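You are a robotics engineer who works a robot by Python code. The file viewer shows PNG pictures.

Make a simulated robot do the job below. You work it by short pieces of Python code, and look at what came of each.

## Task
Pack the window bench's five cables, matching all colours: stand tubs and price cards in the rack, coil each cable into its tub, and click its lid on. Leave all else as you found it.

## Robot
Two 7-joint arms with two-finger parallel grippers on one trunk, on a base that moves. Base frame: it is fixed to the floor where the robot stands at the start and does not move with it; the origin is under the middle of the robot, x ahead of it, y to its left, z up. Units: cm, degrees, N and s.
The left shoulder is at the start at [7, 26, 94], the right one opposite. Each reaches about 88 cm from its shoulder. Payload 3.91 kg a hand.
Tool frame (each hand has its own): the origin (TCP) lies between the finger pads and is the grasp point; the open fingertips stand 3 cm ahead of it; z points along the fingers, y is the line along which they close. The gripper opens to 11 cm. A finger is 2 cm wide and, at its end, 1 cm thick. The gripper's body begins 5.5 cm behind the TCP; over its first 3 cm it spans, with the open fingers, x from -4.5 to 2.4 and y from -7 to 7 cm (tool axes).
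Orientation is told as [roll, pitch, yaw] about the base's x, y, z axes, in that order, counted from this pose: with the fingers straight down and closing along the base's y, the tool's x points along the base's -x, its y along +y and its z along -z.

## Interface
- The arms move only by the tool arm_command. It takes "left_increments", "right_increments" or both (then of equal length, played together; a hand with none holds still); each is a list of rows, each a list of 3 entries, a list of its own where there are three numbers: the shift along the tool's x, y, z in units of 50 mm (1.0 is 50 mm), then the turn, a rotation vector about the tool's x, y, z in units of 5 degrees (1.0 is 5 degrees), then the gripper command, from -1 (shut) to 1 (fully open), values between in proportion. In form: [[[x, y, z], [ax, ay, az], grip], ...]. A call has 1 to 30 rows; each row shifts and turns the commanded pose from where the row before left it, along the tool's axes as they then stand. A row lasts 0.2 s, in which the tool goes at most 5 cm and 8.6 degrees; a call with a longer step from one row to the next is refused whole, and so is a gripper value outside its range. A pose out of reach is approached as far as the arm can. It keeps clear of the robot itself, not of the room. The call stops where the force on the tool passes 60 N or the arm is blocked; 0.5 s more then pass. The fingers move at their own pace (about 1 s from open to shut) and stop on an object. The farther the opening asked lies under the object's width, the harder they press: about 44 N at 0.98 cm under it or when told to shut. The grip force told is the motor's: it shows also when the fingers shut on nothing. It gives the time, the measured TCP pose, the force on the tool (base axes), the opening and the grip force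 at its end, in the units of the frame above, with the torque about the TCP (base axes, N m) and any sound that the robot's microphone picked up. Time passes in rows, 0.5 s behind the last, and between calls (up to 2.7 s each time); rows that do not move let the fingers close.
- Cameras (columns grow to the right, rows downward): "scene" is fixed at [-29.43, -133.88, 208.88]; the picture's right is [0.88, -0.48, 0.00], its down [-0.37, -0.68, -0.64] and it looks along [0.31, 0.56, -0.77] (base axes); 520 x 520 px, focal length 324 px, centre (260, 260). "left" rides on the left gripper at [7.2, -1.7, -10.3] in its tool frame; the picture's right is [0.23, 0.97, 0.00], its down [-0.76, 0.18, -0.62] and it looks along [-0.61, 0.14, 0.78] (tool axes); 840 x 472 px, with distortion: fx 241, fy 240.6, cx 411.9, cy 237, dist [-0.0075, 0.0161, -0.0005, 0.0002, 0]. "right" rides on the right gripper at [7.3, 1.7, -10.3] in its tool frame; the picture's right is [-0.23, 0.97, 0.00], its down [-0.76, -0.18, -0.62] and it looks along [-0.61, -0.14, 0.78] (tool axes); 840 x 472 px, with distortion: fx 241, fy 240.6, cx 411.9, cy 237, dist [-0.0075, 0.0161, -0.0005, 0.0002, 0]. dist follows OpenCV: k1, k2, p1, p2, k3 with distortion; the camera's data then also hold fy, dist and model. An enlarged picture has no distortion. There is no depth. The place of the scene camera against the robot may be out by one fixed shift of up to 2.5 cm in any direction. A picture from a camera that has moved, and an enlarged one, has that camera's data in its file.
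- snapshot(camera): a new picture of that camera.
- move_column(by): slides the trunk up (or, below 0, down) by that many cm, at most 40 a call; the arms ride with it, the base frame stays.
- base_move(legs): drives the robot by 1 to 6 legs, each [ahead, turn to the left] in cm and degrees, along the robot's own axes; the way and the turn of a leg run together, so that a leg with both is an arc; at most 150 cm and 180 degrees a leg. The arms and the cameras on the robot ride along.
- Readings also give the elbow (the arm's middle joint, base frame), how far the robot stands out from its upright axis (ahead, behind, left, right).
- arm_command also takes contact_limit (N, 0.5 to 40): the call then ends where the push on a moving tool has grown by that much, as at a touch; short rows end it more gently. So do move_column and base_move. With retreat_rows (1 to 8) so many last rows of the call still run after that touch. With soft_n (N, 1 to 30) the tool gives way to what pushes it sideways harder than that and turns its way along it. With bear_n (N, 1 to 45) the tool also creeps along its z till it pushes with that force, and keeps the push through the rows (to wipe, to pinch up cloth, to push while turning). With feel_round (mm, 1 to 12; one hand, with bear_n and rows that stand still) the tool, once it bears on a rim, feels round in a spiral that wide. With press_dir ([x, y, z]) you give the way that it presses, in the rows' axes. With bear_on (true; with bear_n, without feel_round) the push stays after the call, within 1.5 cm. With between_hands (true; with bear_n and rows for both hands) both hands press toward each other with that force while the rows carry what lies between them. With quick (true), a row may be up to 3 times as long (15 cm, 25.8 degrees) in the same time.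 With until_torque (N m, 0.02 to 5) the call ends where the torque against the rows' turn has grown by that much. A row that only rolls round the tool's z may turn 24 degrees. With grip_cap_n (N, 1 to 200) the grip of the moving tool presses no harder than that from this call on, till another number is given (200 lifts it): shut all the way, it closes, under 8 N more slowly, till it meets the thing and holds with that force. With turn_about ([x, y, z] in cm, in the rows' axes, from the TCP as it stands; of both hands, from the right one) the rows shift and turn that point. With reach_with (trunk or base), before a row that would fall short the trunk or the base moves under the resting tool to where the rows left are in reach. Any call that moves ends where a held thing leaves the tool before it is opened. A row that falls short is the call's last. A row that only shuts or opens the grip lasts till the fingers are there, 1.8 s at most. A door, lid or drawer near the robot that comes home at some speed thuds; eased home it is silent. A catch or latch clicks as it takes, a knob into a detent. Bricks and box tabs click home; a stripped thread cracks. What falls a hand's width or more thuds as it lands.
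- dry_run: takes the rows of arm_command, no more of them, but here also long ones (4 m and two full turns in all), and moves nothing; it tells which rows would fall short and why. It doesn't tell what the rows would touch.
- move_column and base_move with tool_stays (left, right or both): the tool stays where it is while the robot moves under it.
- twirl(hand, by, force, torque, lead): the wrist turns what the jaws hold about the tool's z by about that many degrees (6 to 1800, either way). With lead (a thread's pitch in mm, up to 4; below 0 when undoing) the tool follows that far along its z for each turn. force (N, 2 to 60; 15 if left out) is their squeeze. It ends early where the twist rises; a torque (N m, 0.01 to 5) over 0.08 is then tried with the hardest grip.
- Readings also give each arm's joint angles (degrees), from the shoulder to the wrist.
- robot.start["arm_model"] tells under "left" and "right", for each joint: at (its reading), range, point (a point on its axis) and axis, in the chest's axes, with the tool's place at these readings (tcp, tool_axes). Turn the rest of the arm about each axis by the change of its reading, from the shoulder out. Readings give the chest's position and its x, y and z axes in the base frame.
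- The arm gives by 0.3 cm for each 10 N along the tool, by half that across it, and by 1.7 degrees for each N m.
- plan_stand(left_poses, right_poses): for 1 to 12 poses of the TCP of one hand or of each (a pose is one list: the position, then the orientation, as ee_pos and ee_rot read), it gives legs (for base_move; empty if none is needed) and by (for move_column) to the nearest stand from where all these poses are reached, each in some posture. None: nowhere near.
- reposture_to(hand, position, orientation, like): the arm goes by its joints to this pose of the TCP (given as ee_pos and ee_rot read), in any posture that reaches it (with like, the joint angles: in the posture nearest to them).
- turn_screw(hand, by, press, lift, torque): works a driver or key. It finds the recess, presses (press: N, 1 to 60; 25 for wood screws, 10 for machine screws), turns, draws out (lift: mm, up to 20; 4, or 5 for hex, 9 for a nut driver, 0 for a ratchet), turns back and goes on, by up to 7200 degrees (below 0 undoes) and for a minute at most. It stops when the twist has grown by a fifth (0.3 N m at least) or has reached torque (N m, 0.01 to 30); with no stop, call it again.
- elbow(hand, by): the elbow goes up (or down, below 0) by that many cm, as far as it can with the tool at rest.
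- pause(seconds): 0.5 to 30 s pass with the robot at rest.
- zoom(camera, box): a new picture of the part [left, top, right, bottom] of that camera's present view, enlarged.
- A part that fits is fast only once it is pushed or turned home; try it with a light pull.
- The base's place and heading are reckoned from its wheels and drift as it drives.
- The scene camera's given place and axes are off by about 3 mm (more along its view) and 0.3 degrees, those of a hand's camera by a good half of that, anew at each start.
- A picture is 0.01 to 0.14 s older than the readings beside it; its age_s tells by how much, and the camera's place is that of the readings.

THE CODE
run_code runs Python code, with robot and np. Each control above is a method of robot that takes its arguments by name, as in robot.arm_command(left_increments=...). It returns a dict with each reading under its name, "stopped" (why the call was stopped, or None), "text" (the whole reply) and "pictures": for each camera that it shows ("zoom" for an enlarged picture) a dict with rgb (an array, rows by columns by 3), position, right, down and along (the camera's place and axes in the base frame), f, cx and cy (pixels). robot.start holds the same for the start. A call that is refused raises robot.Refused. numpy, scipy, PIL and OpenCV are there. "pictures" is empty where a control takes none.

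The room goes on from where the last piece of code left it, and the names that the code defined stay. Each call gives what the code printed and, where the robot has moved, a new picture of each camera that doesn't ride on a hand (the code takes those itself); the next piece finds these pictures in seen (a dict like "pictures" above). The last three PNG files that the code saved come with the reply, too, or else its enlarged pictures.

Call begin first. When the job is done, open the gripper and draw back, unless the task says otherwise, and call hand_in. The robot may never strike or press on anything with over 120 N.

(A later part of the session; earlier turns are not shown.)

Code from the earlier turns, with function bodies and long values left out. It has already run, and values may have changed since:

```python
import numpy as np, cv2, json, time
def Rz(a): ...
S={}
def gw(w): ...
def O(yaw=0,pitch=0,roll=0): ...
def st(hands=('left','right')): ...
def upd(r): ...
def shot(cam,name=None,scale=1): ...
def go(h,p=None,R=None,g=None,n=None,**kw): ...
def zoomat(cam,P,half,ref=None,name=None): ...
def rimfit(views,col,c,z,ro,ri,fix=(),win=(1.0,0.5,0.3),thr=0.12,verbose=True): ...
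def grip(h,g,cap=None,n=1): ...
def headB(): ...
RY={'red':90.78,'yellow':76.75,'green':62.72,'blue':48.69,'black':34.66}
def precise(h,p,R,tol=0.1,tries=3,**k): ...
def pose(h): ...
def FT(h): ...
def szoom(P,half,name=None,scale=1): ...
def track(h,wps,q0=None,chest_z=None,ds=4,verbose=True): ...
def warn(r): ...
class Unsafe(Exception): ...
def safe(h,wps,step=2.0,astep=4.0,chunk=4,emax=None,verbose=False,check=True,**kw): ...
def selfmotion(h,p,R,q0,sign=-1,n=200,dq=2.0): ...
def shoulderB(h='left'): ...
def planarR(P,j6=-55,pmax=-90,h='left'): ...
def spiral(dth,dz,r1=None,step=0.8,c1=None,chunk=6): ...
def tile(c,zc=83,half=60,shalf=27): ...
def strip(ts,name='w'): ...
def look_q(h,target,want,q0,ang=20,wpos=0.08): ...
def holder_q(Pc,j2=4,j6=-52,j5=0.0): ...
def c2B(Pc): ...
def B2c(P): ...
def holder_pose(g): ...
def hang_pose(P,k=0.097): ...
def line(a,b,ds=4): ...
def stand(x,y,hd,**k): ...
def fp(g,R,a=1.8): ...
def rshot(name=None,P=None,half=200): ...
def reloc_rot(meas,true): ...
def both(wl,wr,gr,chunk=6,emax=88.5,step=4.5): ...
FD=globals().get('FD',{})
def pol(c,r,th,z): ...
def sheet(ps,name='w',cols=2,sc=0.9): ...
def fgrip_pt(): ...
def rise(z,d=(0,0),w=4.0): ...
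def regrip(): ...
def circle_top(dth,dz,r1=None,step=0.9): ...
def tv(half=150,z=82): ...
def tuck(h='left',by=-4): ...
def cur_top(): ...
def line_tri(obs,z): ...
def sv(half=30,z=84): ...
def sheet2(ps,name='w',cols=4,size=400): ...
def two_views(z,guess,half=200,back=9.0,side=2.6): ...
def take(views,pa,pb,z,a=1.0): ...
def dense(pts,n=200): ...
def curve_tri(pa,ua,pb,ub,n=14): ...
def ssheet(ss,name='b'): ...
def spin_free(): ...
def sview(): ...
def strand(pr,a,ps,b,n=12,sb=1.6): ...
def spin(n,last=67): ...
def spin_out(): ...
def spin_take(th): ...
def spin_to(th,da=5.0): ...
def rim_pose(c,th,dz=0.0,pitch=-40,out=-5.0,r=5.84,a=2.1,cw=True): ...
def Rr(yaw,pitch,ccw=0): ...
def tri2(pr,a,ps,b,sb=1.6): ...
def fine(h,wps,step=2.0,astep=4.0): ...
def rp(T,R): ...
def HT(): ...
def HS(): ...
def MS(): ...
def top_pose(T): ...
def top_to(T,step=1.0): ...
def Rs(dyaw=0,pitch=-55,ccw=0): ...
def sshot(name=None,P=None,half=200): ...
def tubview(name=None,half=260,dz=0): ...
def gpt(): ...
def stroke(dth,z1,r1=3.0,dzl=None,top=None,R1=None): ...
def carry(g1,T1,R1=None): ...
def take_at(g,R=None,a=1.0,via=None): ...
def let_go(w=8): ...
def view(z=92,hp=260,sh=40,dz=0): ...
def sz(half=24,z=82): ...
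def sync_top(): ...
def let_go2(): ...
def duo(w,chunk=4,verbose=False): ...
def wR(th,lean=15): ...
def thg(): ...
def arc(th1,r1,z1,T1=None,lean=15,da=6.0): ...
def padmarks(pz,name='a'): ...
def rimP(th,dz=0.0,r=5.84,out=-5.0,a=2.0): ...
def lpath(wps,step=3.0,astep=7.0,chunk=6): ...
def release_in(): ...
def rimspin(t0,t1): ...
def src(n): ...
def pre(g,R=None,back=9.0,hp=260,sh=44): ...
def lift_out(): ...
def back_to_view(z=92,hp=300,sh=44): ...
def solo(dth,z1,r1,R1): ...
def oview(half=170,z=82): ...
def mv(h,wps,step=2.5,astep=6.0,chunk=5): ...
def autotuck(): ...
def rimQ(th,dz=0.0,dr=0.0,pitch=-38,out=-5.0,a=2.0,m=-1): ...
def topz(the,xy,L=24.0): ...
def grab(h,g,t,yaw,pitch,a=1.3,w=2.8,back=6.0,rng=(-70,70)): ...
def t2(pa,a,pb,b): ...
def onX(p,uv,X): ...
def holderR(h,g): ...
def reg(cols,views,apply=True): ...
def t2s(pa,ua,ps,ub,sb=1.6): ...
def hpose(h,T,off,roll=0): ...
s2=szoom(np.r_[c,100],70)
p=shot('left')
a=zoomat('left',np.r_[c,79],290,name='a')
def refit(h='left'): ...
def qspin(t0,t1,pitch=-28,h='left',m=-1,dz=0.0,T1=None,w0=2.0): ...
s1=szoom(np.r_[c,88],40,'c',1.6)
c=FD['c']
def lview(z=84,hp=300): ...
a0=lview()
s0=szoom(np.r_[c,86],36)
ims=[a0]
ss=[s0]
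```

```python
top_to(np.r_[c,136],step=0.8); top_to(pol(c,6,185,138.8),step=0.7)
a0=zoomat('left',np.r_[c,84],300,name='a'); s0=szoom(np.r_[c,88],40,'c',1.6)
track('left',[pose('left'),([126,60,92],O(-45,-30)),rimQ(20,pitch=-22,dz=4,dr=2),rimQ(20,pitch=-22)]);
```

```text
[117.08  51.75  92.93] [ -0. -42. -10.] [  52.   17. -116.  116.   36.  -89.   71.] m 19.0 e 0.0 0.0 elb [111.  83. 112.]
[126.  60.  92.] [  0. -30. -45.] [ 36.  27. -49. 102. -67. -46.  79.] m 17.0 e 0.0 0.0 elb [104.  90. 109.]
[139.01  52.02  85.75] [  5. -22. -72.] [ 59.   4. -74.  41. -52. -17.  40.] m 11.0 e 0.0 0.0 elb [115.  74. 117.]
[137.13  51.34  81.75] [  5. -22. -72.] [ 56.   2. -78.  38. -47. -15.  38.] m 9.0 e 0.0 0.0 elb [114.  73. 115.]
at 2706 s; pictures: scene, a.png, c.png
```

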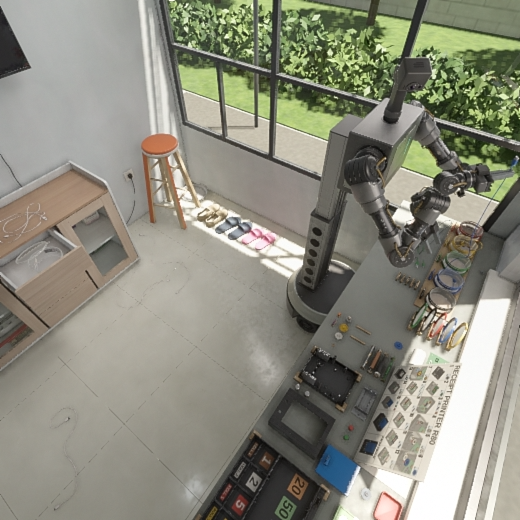

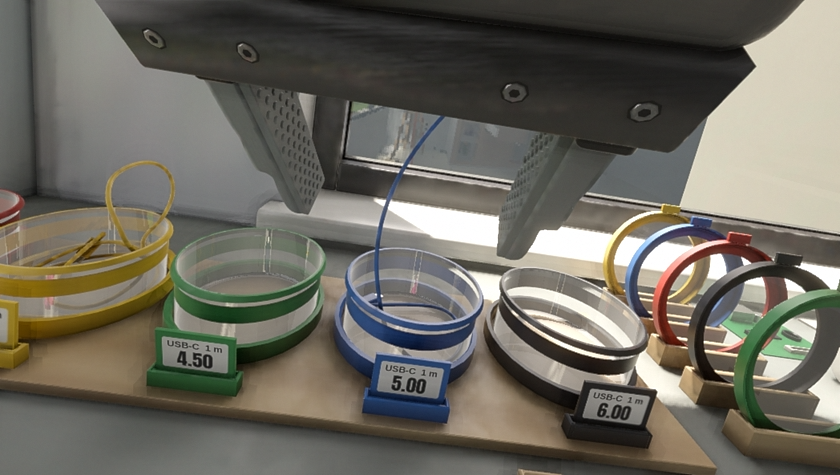

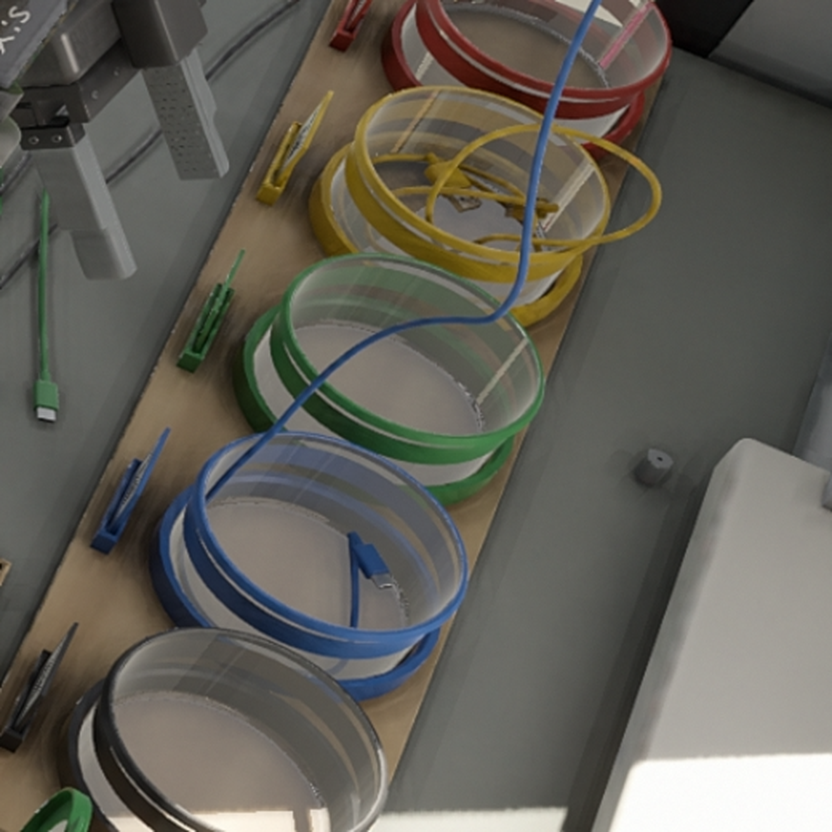

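```python
top_to(pol(c,12,215,138.2),step=0.7); s0=szoom(np.r_[c,88],40)
mv('left',[([122,58,92],O(-35,-32),gw(2)),([134,60,90],O(-65,-24))],step=2.5,astep=7,chunk=8); tuck('left',-4)
s1=szoom(np.r_[c,88],40)
ims=qspin(20,120,pitch=-25,T1=pol(c,6,270,136.5)); s2=szoom(np.r_[c,88],40); sheet(ims); ssheet([s0,s1,s2])
```

```text
Traceback (most recent call last):
  File "code353", line 1, in <module>
    top_to(pol(c,12,215,138.2),step=0.7); s0=szoom(np.r_[c,88],40)
    ~~~~~~^^^^^^^^^^^^^^^^^^^^^^^^^^^^^^
Short: right: right hand would fall short: row 7, 8 (row 7: joint 4 at its end (1 is at the shoulder); short by 0.4 cm and 0.0 degrees; the last pose is in reach with the trunk moved by 5.0 cm; with reach_with the robot looks for a place from which the rows are in reach)
at 2706 s; pictures: scene
```

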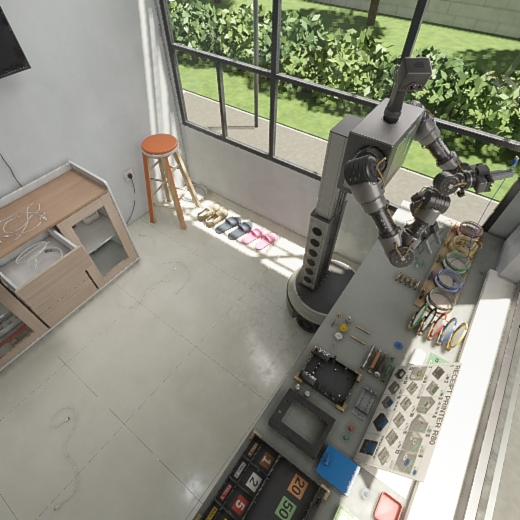

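```python
sync_top(); FD['hyaw']=25; top_to(FD['top']+[0.01,0,0]); top_to(pol(c,10,220,138.4),step=0.7); s0=szoom(np.r_[c,88],40)
mv('left',[([122,58,92],O(-35,-32),gw(2)),([134,60,90],O(-65,-24))],step=2.5,astep=7,chunk=8); tuck('left',-4)
s1=szoom(np.r_[c,88],40)
ims=qspin(20,120,pitch=-25,T1=pol(c,6,270,136.5)); s2=szoom(np.r_[c,88],40); sheet(ims); ssheet([s0,s1,s2])
```

```text
tuck left [109.7  83.4 111.3] -> [107.7  78.  107.9] [ 37   7 -14  65 -82 -56  30]
spin 20 120 total 260 w 0.74 F [ 1.9 -1.8 -0.4] top [132.   42.7 136.5] c [132.28  48.67]
at 2737 s; pictures: scene, w.png, b.png
```

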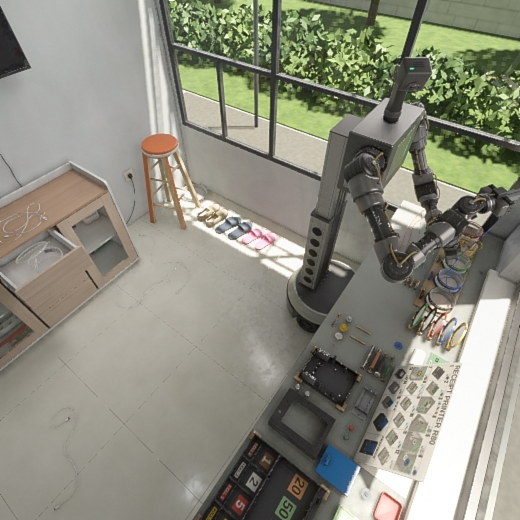

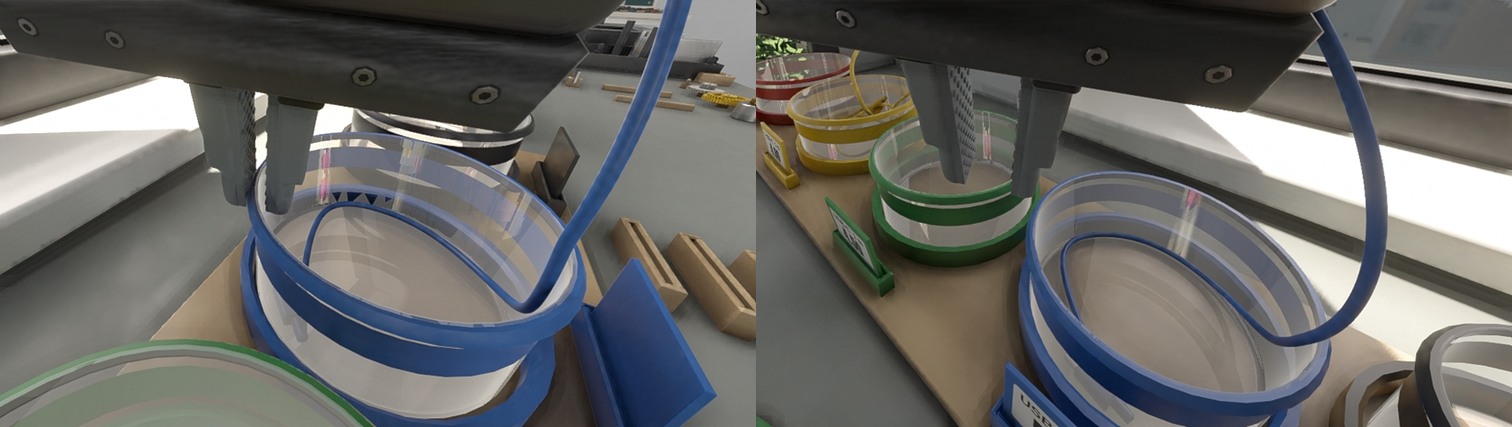

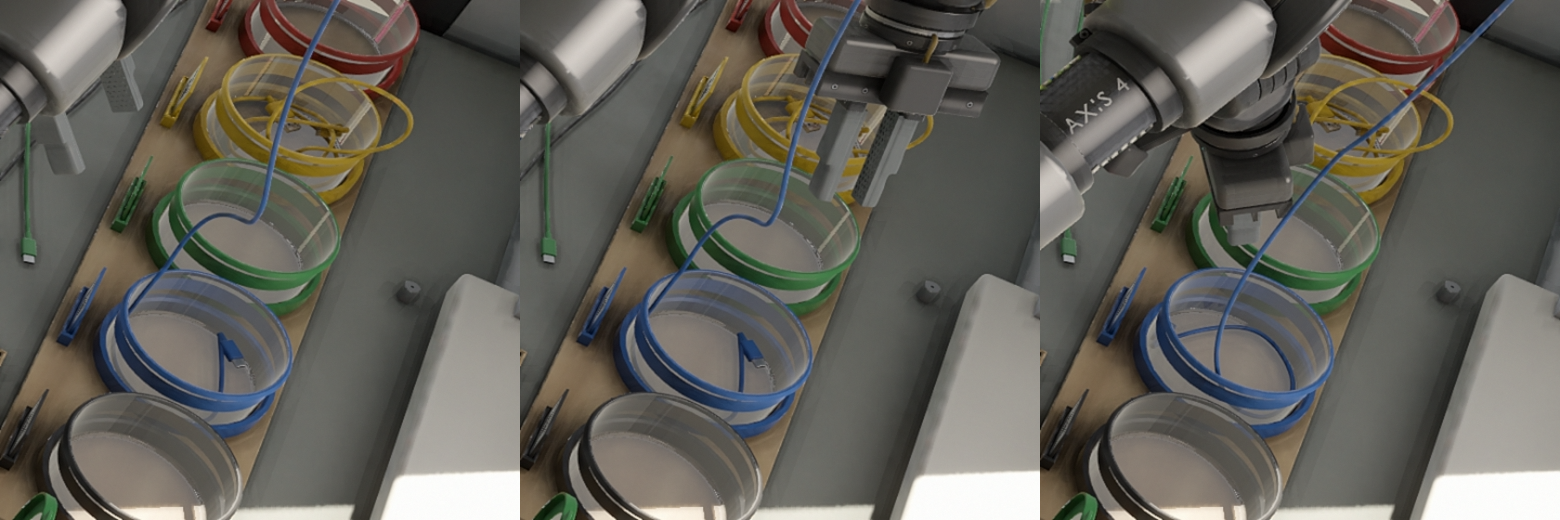

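```python
def toA(t0=20,pitch=-25):
    c=FD['c']; hd=headB()
    mv('left',[(pol(c,11,105+hd,87.5),O(hd-5,-28)),(pol(c,11,65+hd,87.5),O(hd-40,-26)),(pol(c,10,t0+15,87),O(t0-85,pitch))],step=2.5,astep=7.5,chunk=10)
top_to(pol(c,8,270,136.5)); toA(); s1=szoom(np.r_[c,88],40)
ims=qspin(20,120,pitch=-25,T1=pol(c,3,290,132.5)); FD['hyaw']=0; top_to(pol(c,2,290,132.4)); s2=szoom(np.r_[c,88],40)
ims.append(lview()); s3=szoom(np.r_[c,88],40); sheet(ims); ssheet([s1,s2,s3])
```

```text
spin 20 120 total 360 w 0.68 F [4.3 1.3 5.4] top [133.1  45.9 132.5] c [132.3   49.03]
at 2763 s; pictures: scene, w.png, b.png
```

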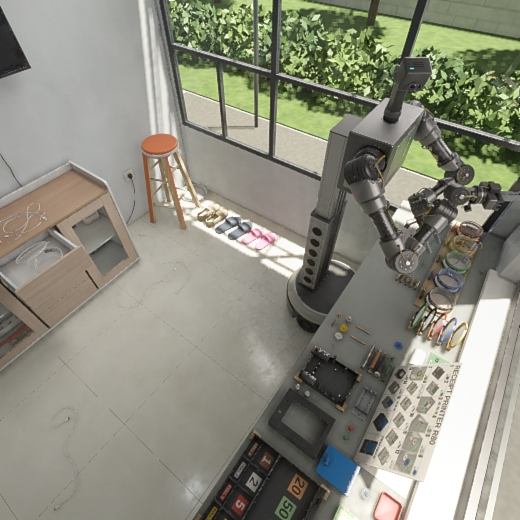

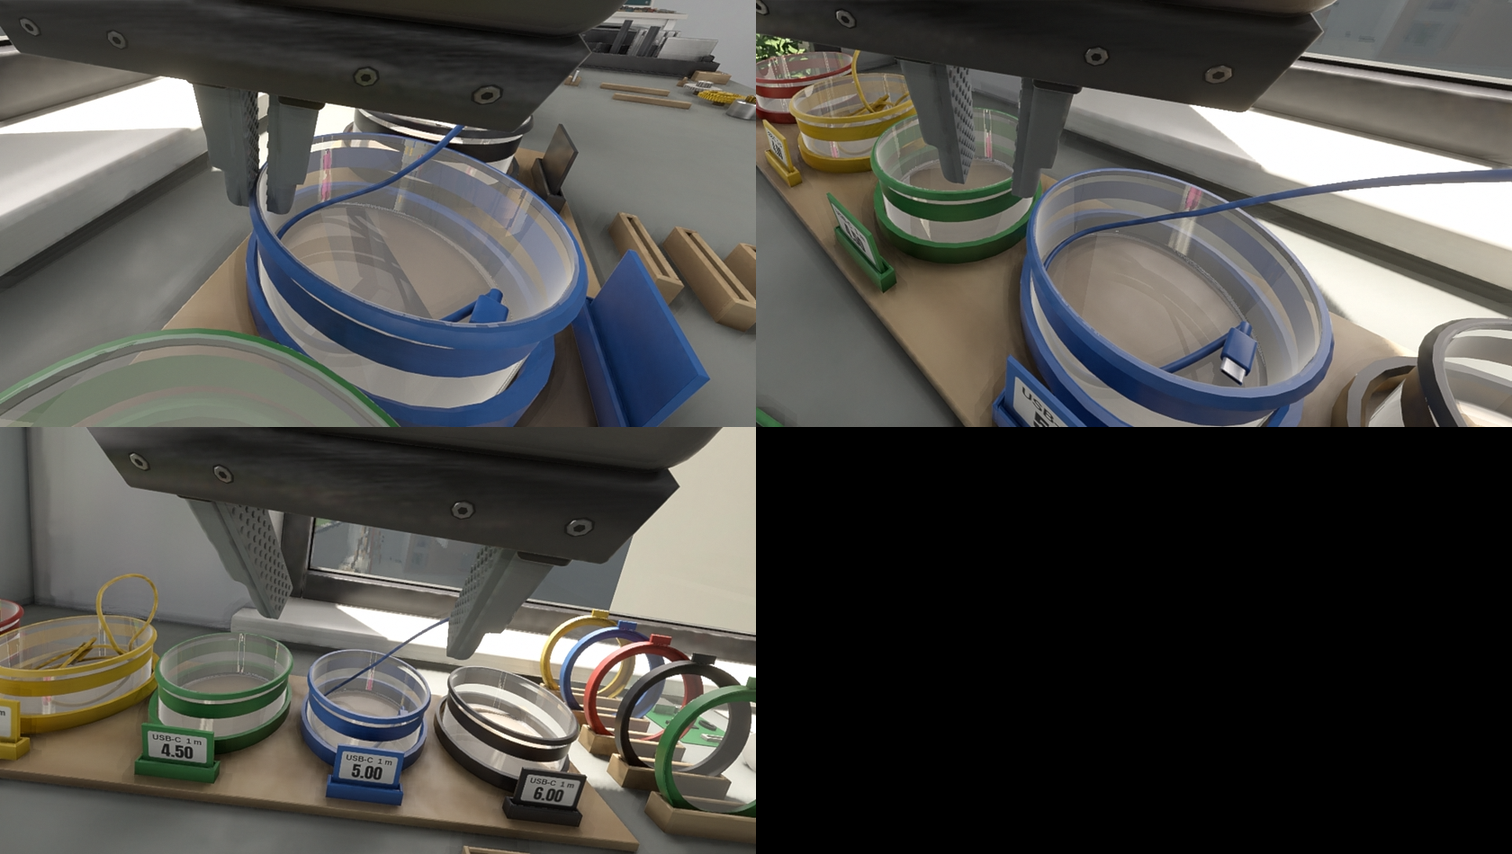

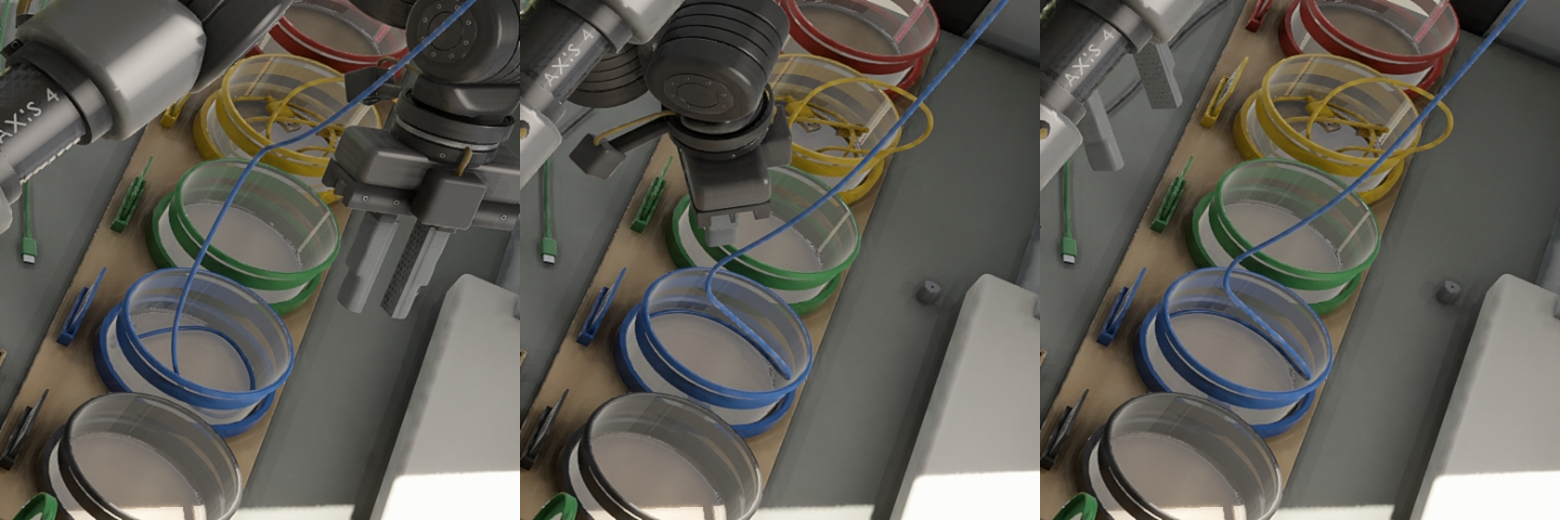

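```python
s0=szoom(FD['top'],30); ims=[]; ss=[s0]
mv('left',[(np.r_[c,0]+[-17,-3,94],O(10,-45),gw(10))],step=2.5,astep=7)
for k in range(2):
    top_to(np.r_[c,FD['top'][2]-2.5],step=0.7); ims.append(zoomat('left',np.r_[c,84],300)); ss.append(szoom(np.r_[c,86],36))
sheet(ims); ssheet(ss); print(FD['top'])
```

```text
[132.05  48.69 127.4 ]
at 2768 s; pictures: scene, w.png, b.png
```

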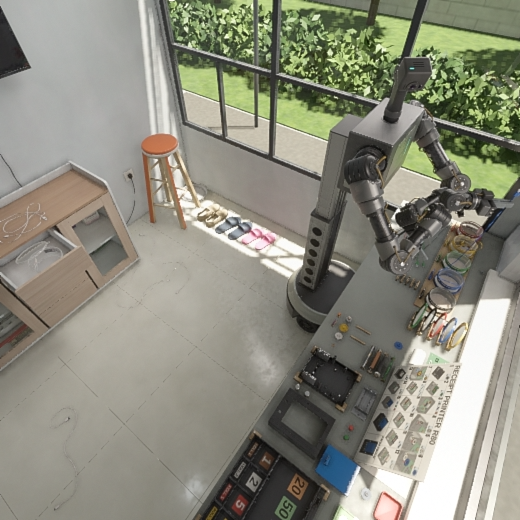

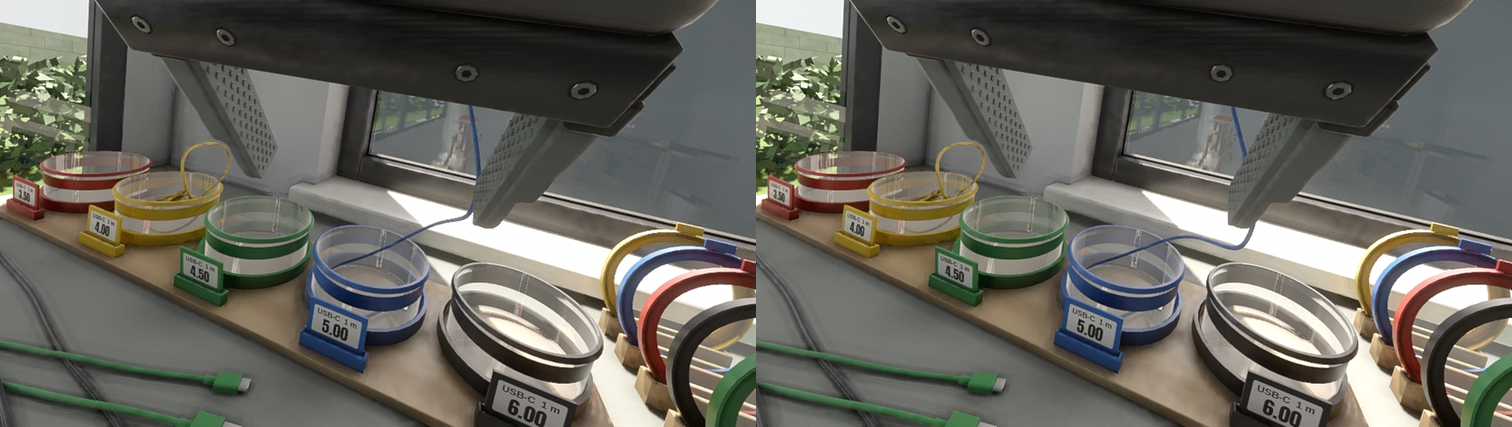

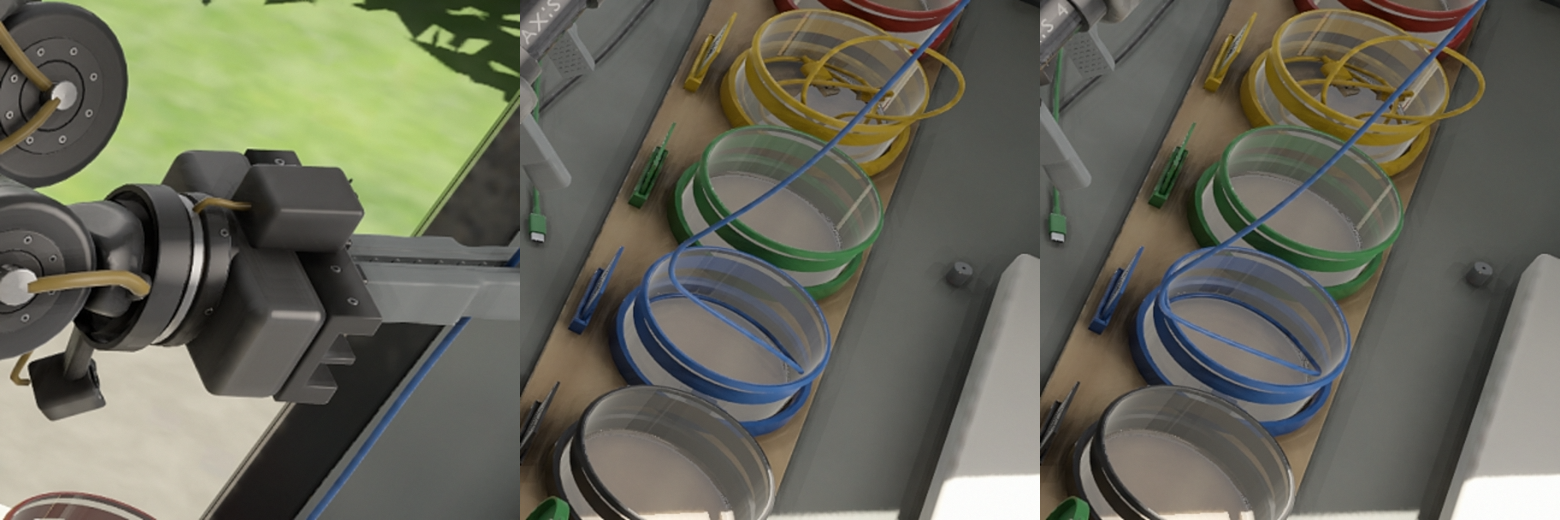

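```python
top_to(np.r_[c,134],step=0.8)
mv('left',[([116,58,105],O(-25,-65),gw(8)),([117,60,124],O(-35,-95))],step=3,astep=7,chunk=8)
p=zoomat('left',FD['top']+[0,0,1],110,name='a'); st(); s=szoom(np.r_[c,88],40,'c',1.2)
```

```text
Traceback (most recent call last):
  File "code357", line 2, in <module>
    mv('left',[([116,58,105],O(-25,-65),gw(8)),([117,60,124],O(-35,-95))],step=3,astep=7,chunk=8)
    ~~^^^^^^^^^^^^^^^^^^^^^^^^^^^^^^^^^^^^^^^^^^^^^^^^^^^^^^^^^^^^^^^^^^^^^^^^^^^^^^^^^^^^^^^^^^^
Short: left: left hand would fall short: row 8 (row 8: joint 3, 4, 7 at its end (1 is at the shoulder); short by 0.8 cm and 1.0 degrees; another posture of the arm reaches the last pose; with reach_with the robot looks for a place from which the rows are in reach)
at 2771 s; pictures: scene
```

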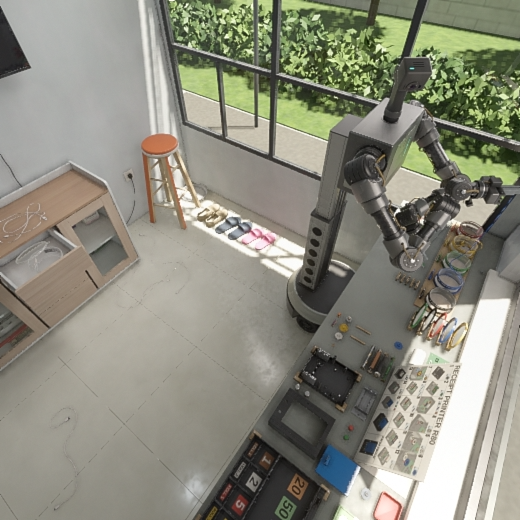

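```python
st('left'); FD['hyaw']=15; top_to([126,49,133.5],step=1.0); s=szoom(FD['top']+[0,0,2],30,'c',1.6); r=zoomat('right',FD['top']+[0,0,-2],200,name='a')
```

```text
left B [115.    45.71  93.99] rpy [  0.1 -44.9   9.9] F [ 0.4 -0.  -0.3] T [-0.    0.01 -0.03] w 9.98 gf 0.0 q [  58   -4 -127  104   51 -113   85] elb [113.  69. 114.]
t 2771.0 chest [ 75.09  48.38 136.14] stopped None {}
at 2775 s; pictures: scene, c.png, a.png
```

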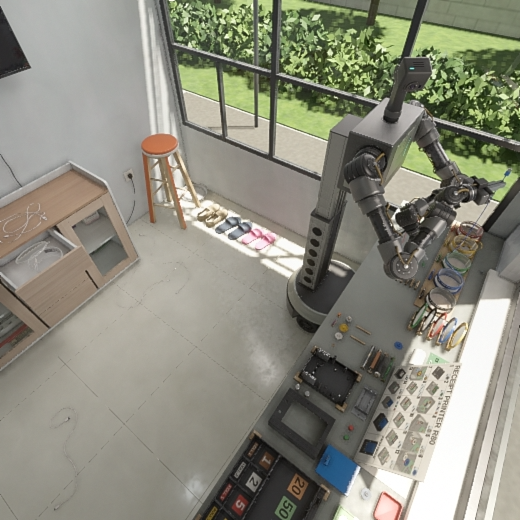

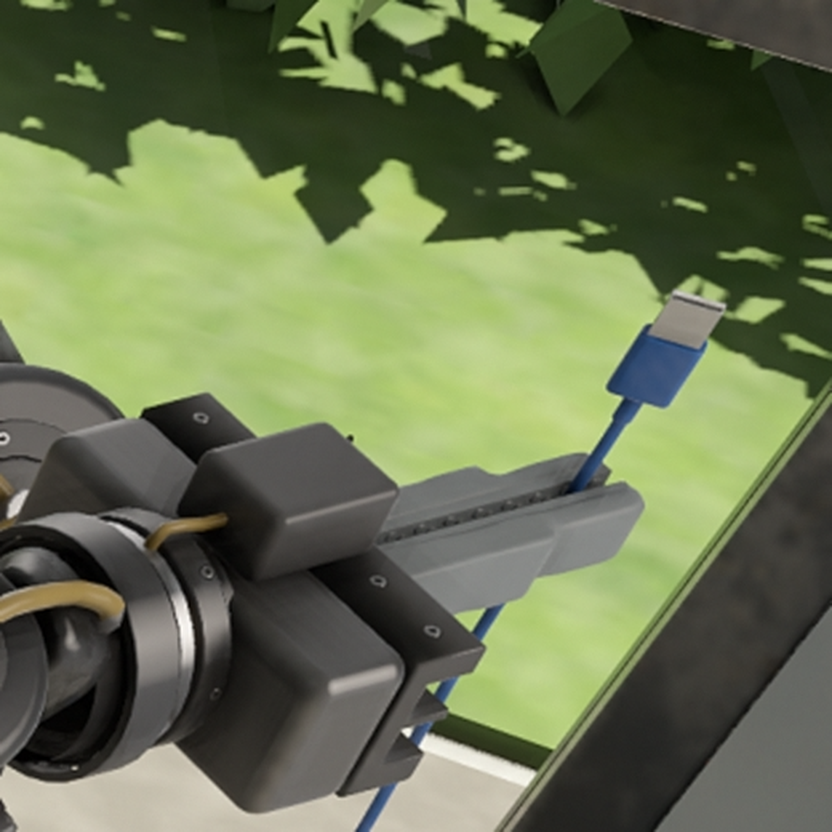

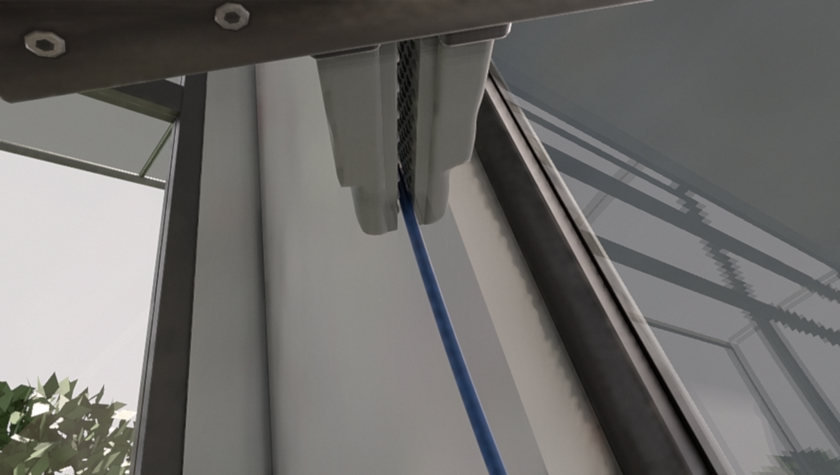

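```python
print(s['position'])
ss=[szoom(FD['top']+[0,0,4],14)]
for y in (35,60):
    FD['hyaw']=y; top_to(FD['top']+[0.001,0,0]); ss.append(szoom(FD['top']+[0,0,4],14))
upd(robot.pause(seconds=10)); s3=szoom(FD['top']+[0,0,4],14)
FD['hyaw']=15; top_to(FD['top']+[0.001,0,0]); s4=szoom(FD['top']+[0,0,4],14)
ssheet(ss); ssheet([s3,s4],'c'); st('right')
```

```text
[109.43 -80.84 206.55]
right B [125.02  47.86 133.36] rpy [-179.9  -83.2 -130.2] F [-0.4 -0.4 -0.1] T [ 0.   -0.01 -0.01] w 0.28 gf 12.8 q [ 51  28 -53 134 -10 -44  63] elb [110.   7. 116.]
t 2791.7 chest [ 75.19  48.43 136.24] stopped None {}
at 2792 s; pictures: scene, b.png, c.png
```

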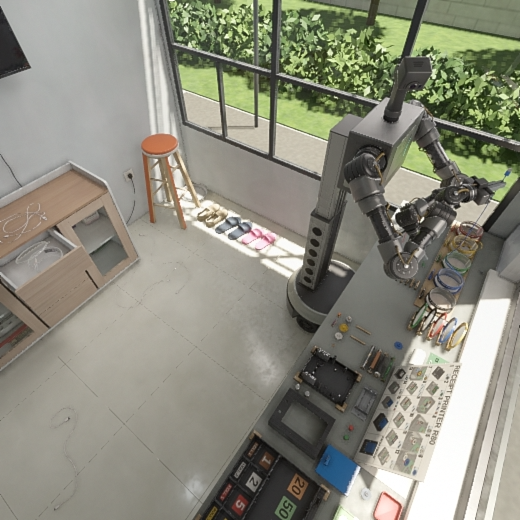

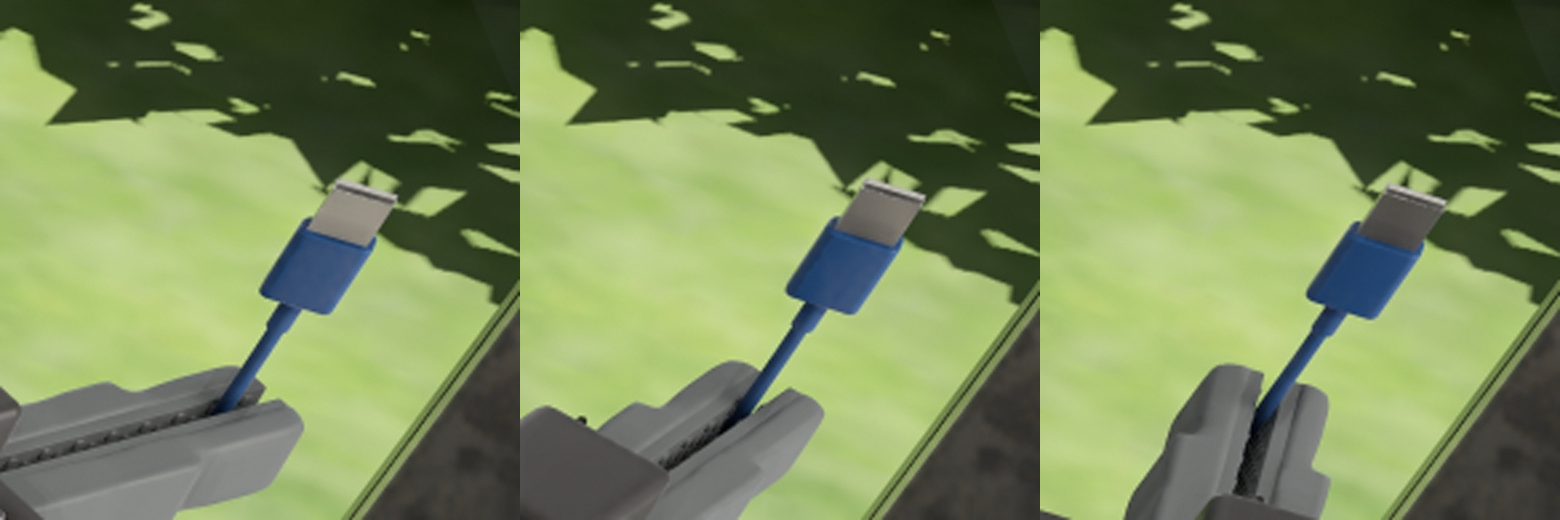

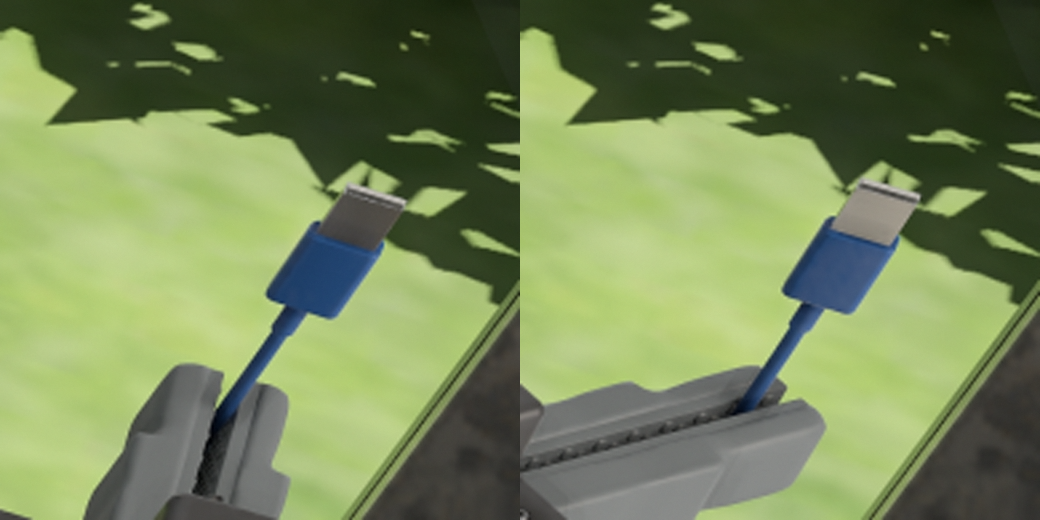

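```python
FD['hyaw']=0; top_to(np.r_[c,134.7],step=1.0)
mv('left',[([120,55,92],O(-15,-35),gw(2))],step=2.5,astep=7); tuck('left',-6); st('left')
mv('left',[([126,60,89],O(-30,-28))],step=2.5,astep=7); tuck('left',-4)
s0=szoom(np.r_[c,88],40)
ims=qspin(35,125); s1=szoom(np.r_[c,88],40)
top_to(np.r_[c,136.2],step=0.6)
mv('left',[([121,54,88],O(-10,-32))],step=2,astep=7)
ims+=qspin(205,275,pitch=-33,m=1); s2=szoom(np.r_[c,88],40); sheet(ims); ssheet([s0,s1,s2])
```

```text
tuck left [ 94.   82.3 100.6] -> [91.8 74.4 99.2] [ 12   4 -58 111  80 -78 -38]
left B [120.11  55.09  92.1 ] rpy [  0.1 -35.  -15.4] F [ 1.  -0.   0.2] T [0.06 0.07 0.03] w 5.16 gf 0.2 q [ 12   4 -58 111  80 -78 -38] elb [92. 75. 99.]
t 2798.6 chest [ 75.19  48.45 135.96] stopped None {}
  tuck left [89.  68.1 99.2] -> [89.  68.1 99.2] [  5 -10  -1 102 -29 -82   0]
spin 35 125 total 450 w 0.64 F [ 1.2 -0.1  1.7] top [132.   48.7 134.7] c [132.28  49.02]
spin 205 275 total 520 w 0.76 F [ 0.3  2.8 -0.9] top [132.   48.7 136.2] c [132.2   49.11]
at 2835 s; pictures: scene, w.png, b.png
```

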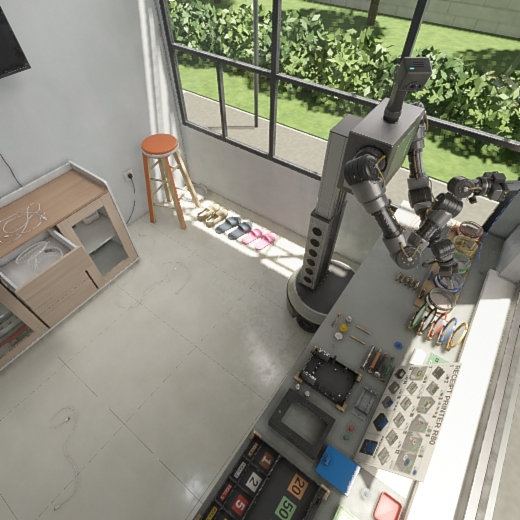

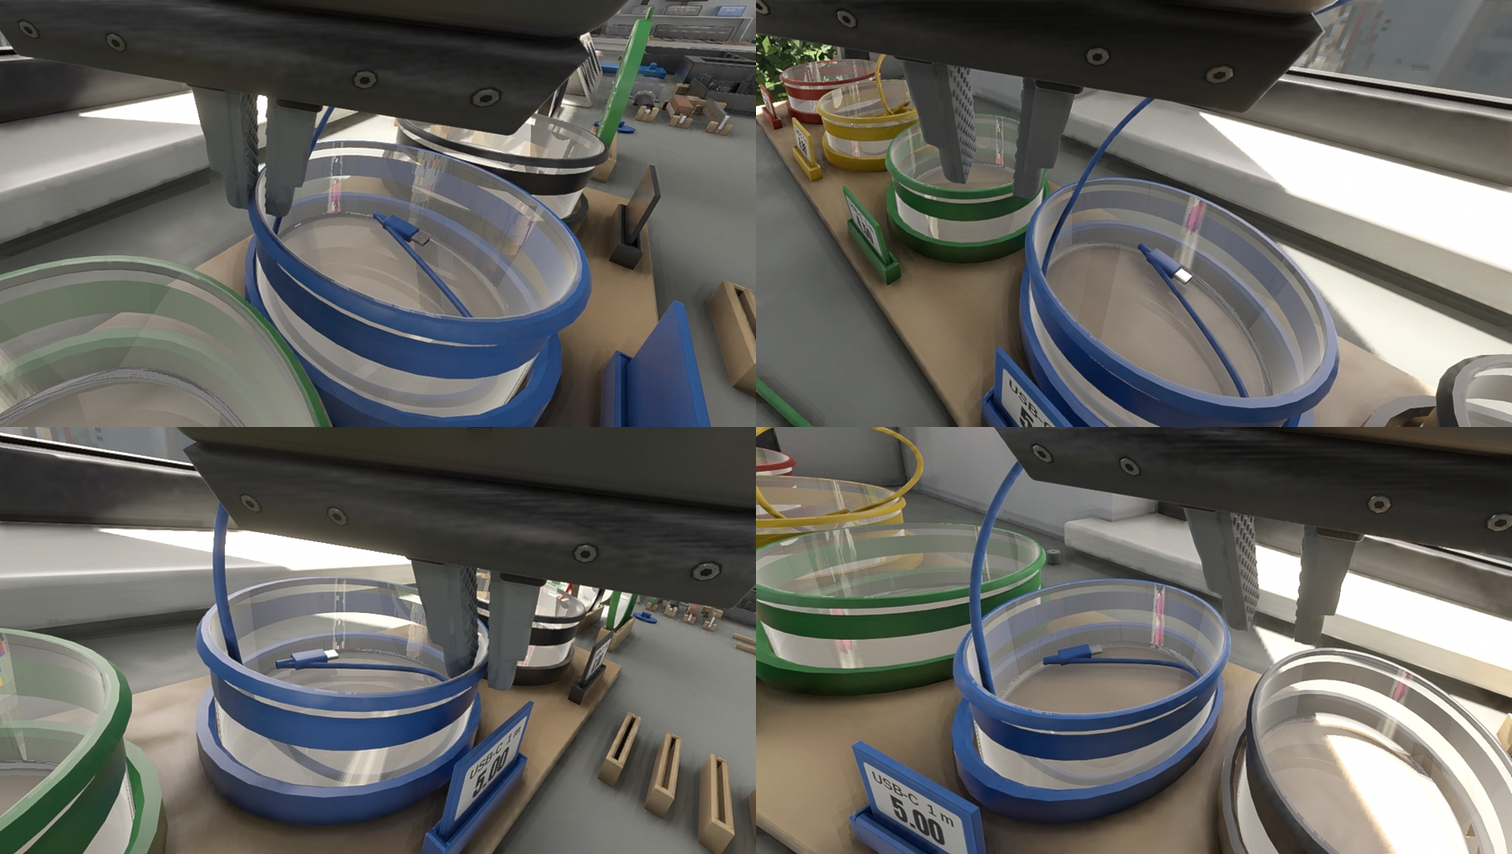

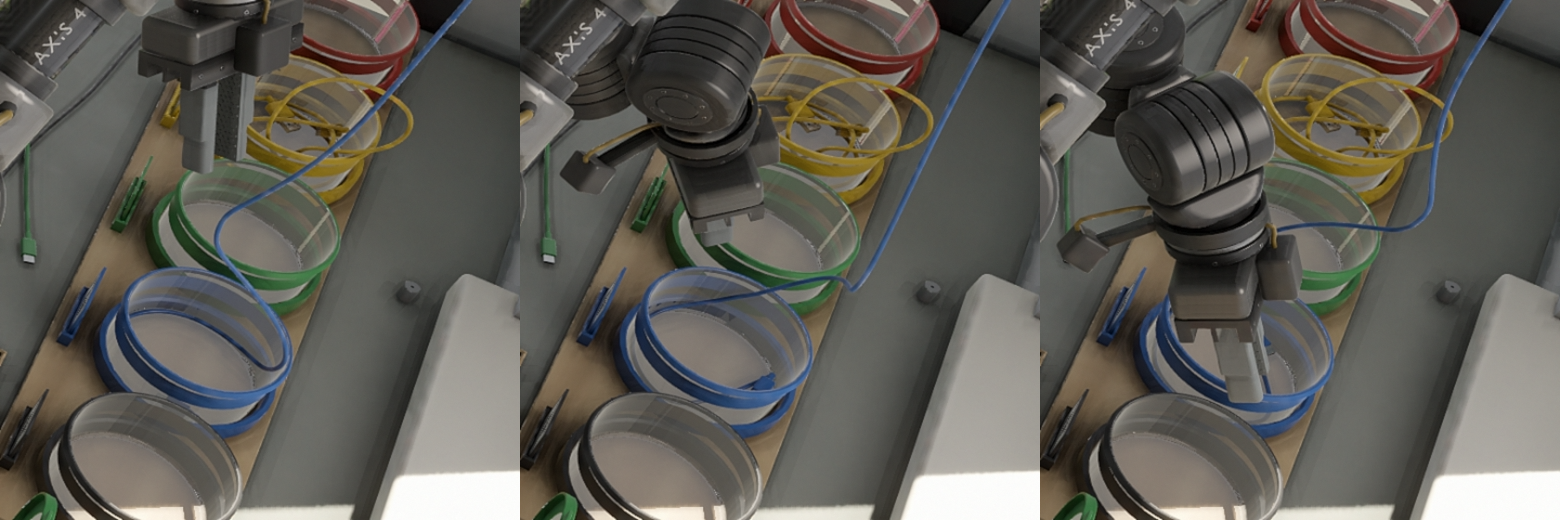

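```python
ims=qspin(275,205,pitch=-33,m=1)
mv('left',[([121,54,88],O(-10,-32))],step=2,astep=7)
ims+=qspin(125,25); s1=szoom(np.r_[c,88],40)
c=FD['c']
mv('left',[(pol(c,12,60,90),O(-45,-30)),([122,56,100],O(-25,-50),gw(8))],step=2.5,astep=7)
top_to(np.r_[c,135.5]); pr,ps=pre(np.r_[c,99],Rs(5),hp=330); sheet(ims); st()
```

```text
Traceback (most recent call last):
  File "code361", line 1, in <module>
    ims=qspin(275,205,pitch=-33,m=1)
  File "code350", line 11, in qspin
    if r['stopped'] or np.linalg.norm(F)>4: go(h,*Q(t0,dz=2.8)); raise Unsafe('landed %s'%F)
                                                                 ^^^^^^^^^^^^^^^^^^^^^^^^^^^
Unsafe: landed [-0.72 -0.09  1.  ]
at 2839 s; pictures: scene, 4870_zoom.png
```

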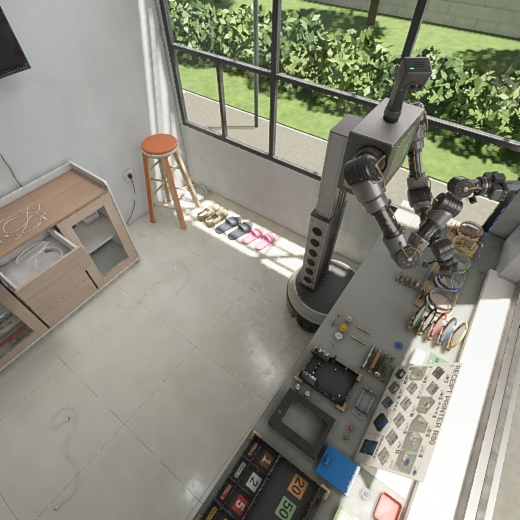

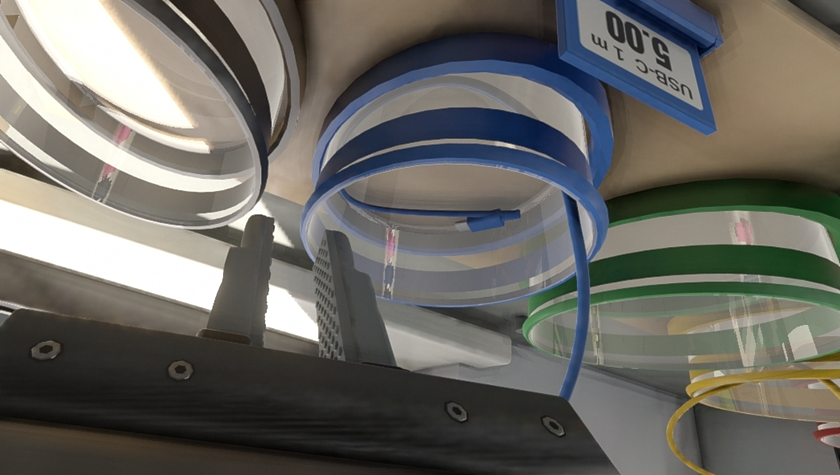

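```python
c=FD['c']
mv('left',[([125,42,90],O(0,-38)),([120,54,94],O(-15,-42),gw(4))],step=2.5,astep=7); st()
g=np.r_[c,130.0]
for ccw in (60,-60):
    print(ccw); R0=Rr(-48,-90,0); R1=Rr(-48,-90,ccw)
    track('left',[pose('left'),([122,58,108],O(-35,-70)),(g-9*R0[:,2],R0),(g,R0),(g-[0,0,6],R1),(g-[0,0,18],R1),(g-[0,0,30],R1)])
    print('cam offset',(R1@np.array([7.2,-1.7,-10.3])).round(1))
```

```text
left B [120.17  54.32  94.04] rpy [ -0.  -42.3 -15. ] F [-0.6  0.6  0.1] T [-0.   -0.02  0.03] w 3.99 gf 0.0 q [ 33  20 -91 115  63 -80  16] elb [102.  84. 105.]
right B [130.79  47.94 136.04] rpy [-179.7  -83.4 -149.8] F [0.2 0.4 0.5] T [-0.04  0.    0.  ] w 0.28 gf 13.7 q [ 42   8 -42 128   6 -63  26] elb [109.  20. 110.]
t 2843.8 chest [ 75.08  48.54 136.11] stopped None {}
60
[120.17  54.32  94.04] [-166.   27.  109.] [ 25.  22. -86.  62.  49.  57.  29.] m 29.0 e 0.0 0.0 elb [ 98.  86. 103.]
[122.  58. 108.] [164.  39.  72.] [ 35.  26. -71.  69.  28.  86.  19.] m 29.0 e 0.0 0.0 elb [103.  88. 108.]
[126.29  55.08 130.  ] [-132.   -0.  132.] [ 52.  41. -53. 136. -16. -39.  74.] m 8.0 e 0.0 0.0 elb [107.  97. 119.]
[132.31  48.39 130.  ] [-132.   -0.  132.] [ 57.  29. -56. 121. -15. -38.  68.] m 23.0 e 0.0 0.0 elb [112.  90. 119.]
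[132.31  48.39 124.  ] [-162.   42.   42.] [ 60.  -0. -60.  35.  -2. 109.  62.] m 6.0 e 0.0 0.0 elb [116.  71. 119.]
[132.31  48.39 112.  ] [-162.   42.   42.] [ 54.  -3. -67.  22.   0. 115.  55.] m 0.0 e 2.4 6.9 elb [114.  70. 115.]
[132.31  48.39 100.  ] [-162.   42.   42.] [ 49.  -3. -75.  14.   0. 115.  46.] m 0.0 e 6.4 16.2 elb [111.  69. 112.]
cam offset [  3.6   0.4 -12.2]
-60
[120.17  54.32  94.04] [130.  21. -78.] [  50.   -7.   49.    2.  -15. -108.  114.] m 0.0 e 6.4 35.8 elb [112.  72. 113.]
[122.  58. 108.] [155.   7. -92.] [  64.   -7.   29.    2.  -32. -108.   96.] m 0.0 e 15.2 36.6 elb [117.  71. 122.]
[137.28  52.87 123.98] [ 85.  34. -85.] [  72.   -7.  118.    2.   18. -108.  172.] m 0.0 e 5.6 26.7 elb [118.  72. 123.]
[132.31  48.39 130.  ] [ 85.  34. -85.] [  79.   -7.  113.    2.   34. -108.  161.] m 0.0 e 10.8 25.7 elb [119.  73. 128.]
[132.31  48.39 124.  ] [-164.  -49. -152.] [  84.   -7.   40.    2.  -42. -108.   32.] m 0.0 e 13.0 47.8 elb [120.  72. 134.]
[132.31  48.39 112.  ] [-164.  -49. -152.] [  74.   -7.   35.    2.  -47. -108.   32.] m 0.0 e 10.5 38.8 elb [119.  71. 128.]
[132.31  48.39 100.  ] [-164.  -49. -152.] [  65.   -7.   30.    2.  -49. -108.   31.] m 0.0 e 8.6 30.9 elb [118.  71. 123.]
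cam offset [ 4.7  0.4 11.8]
at 2844 s; pictures: scene
```

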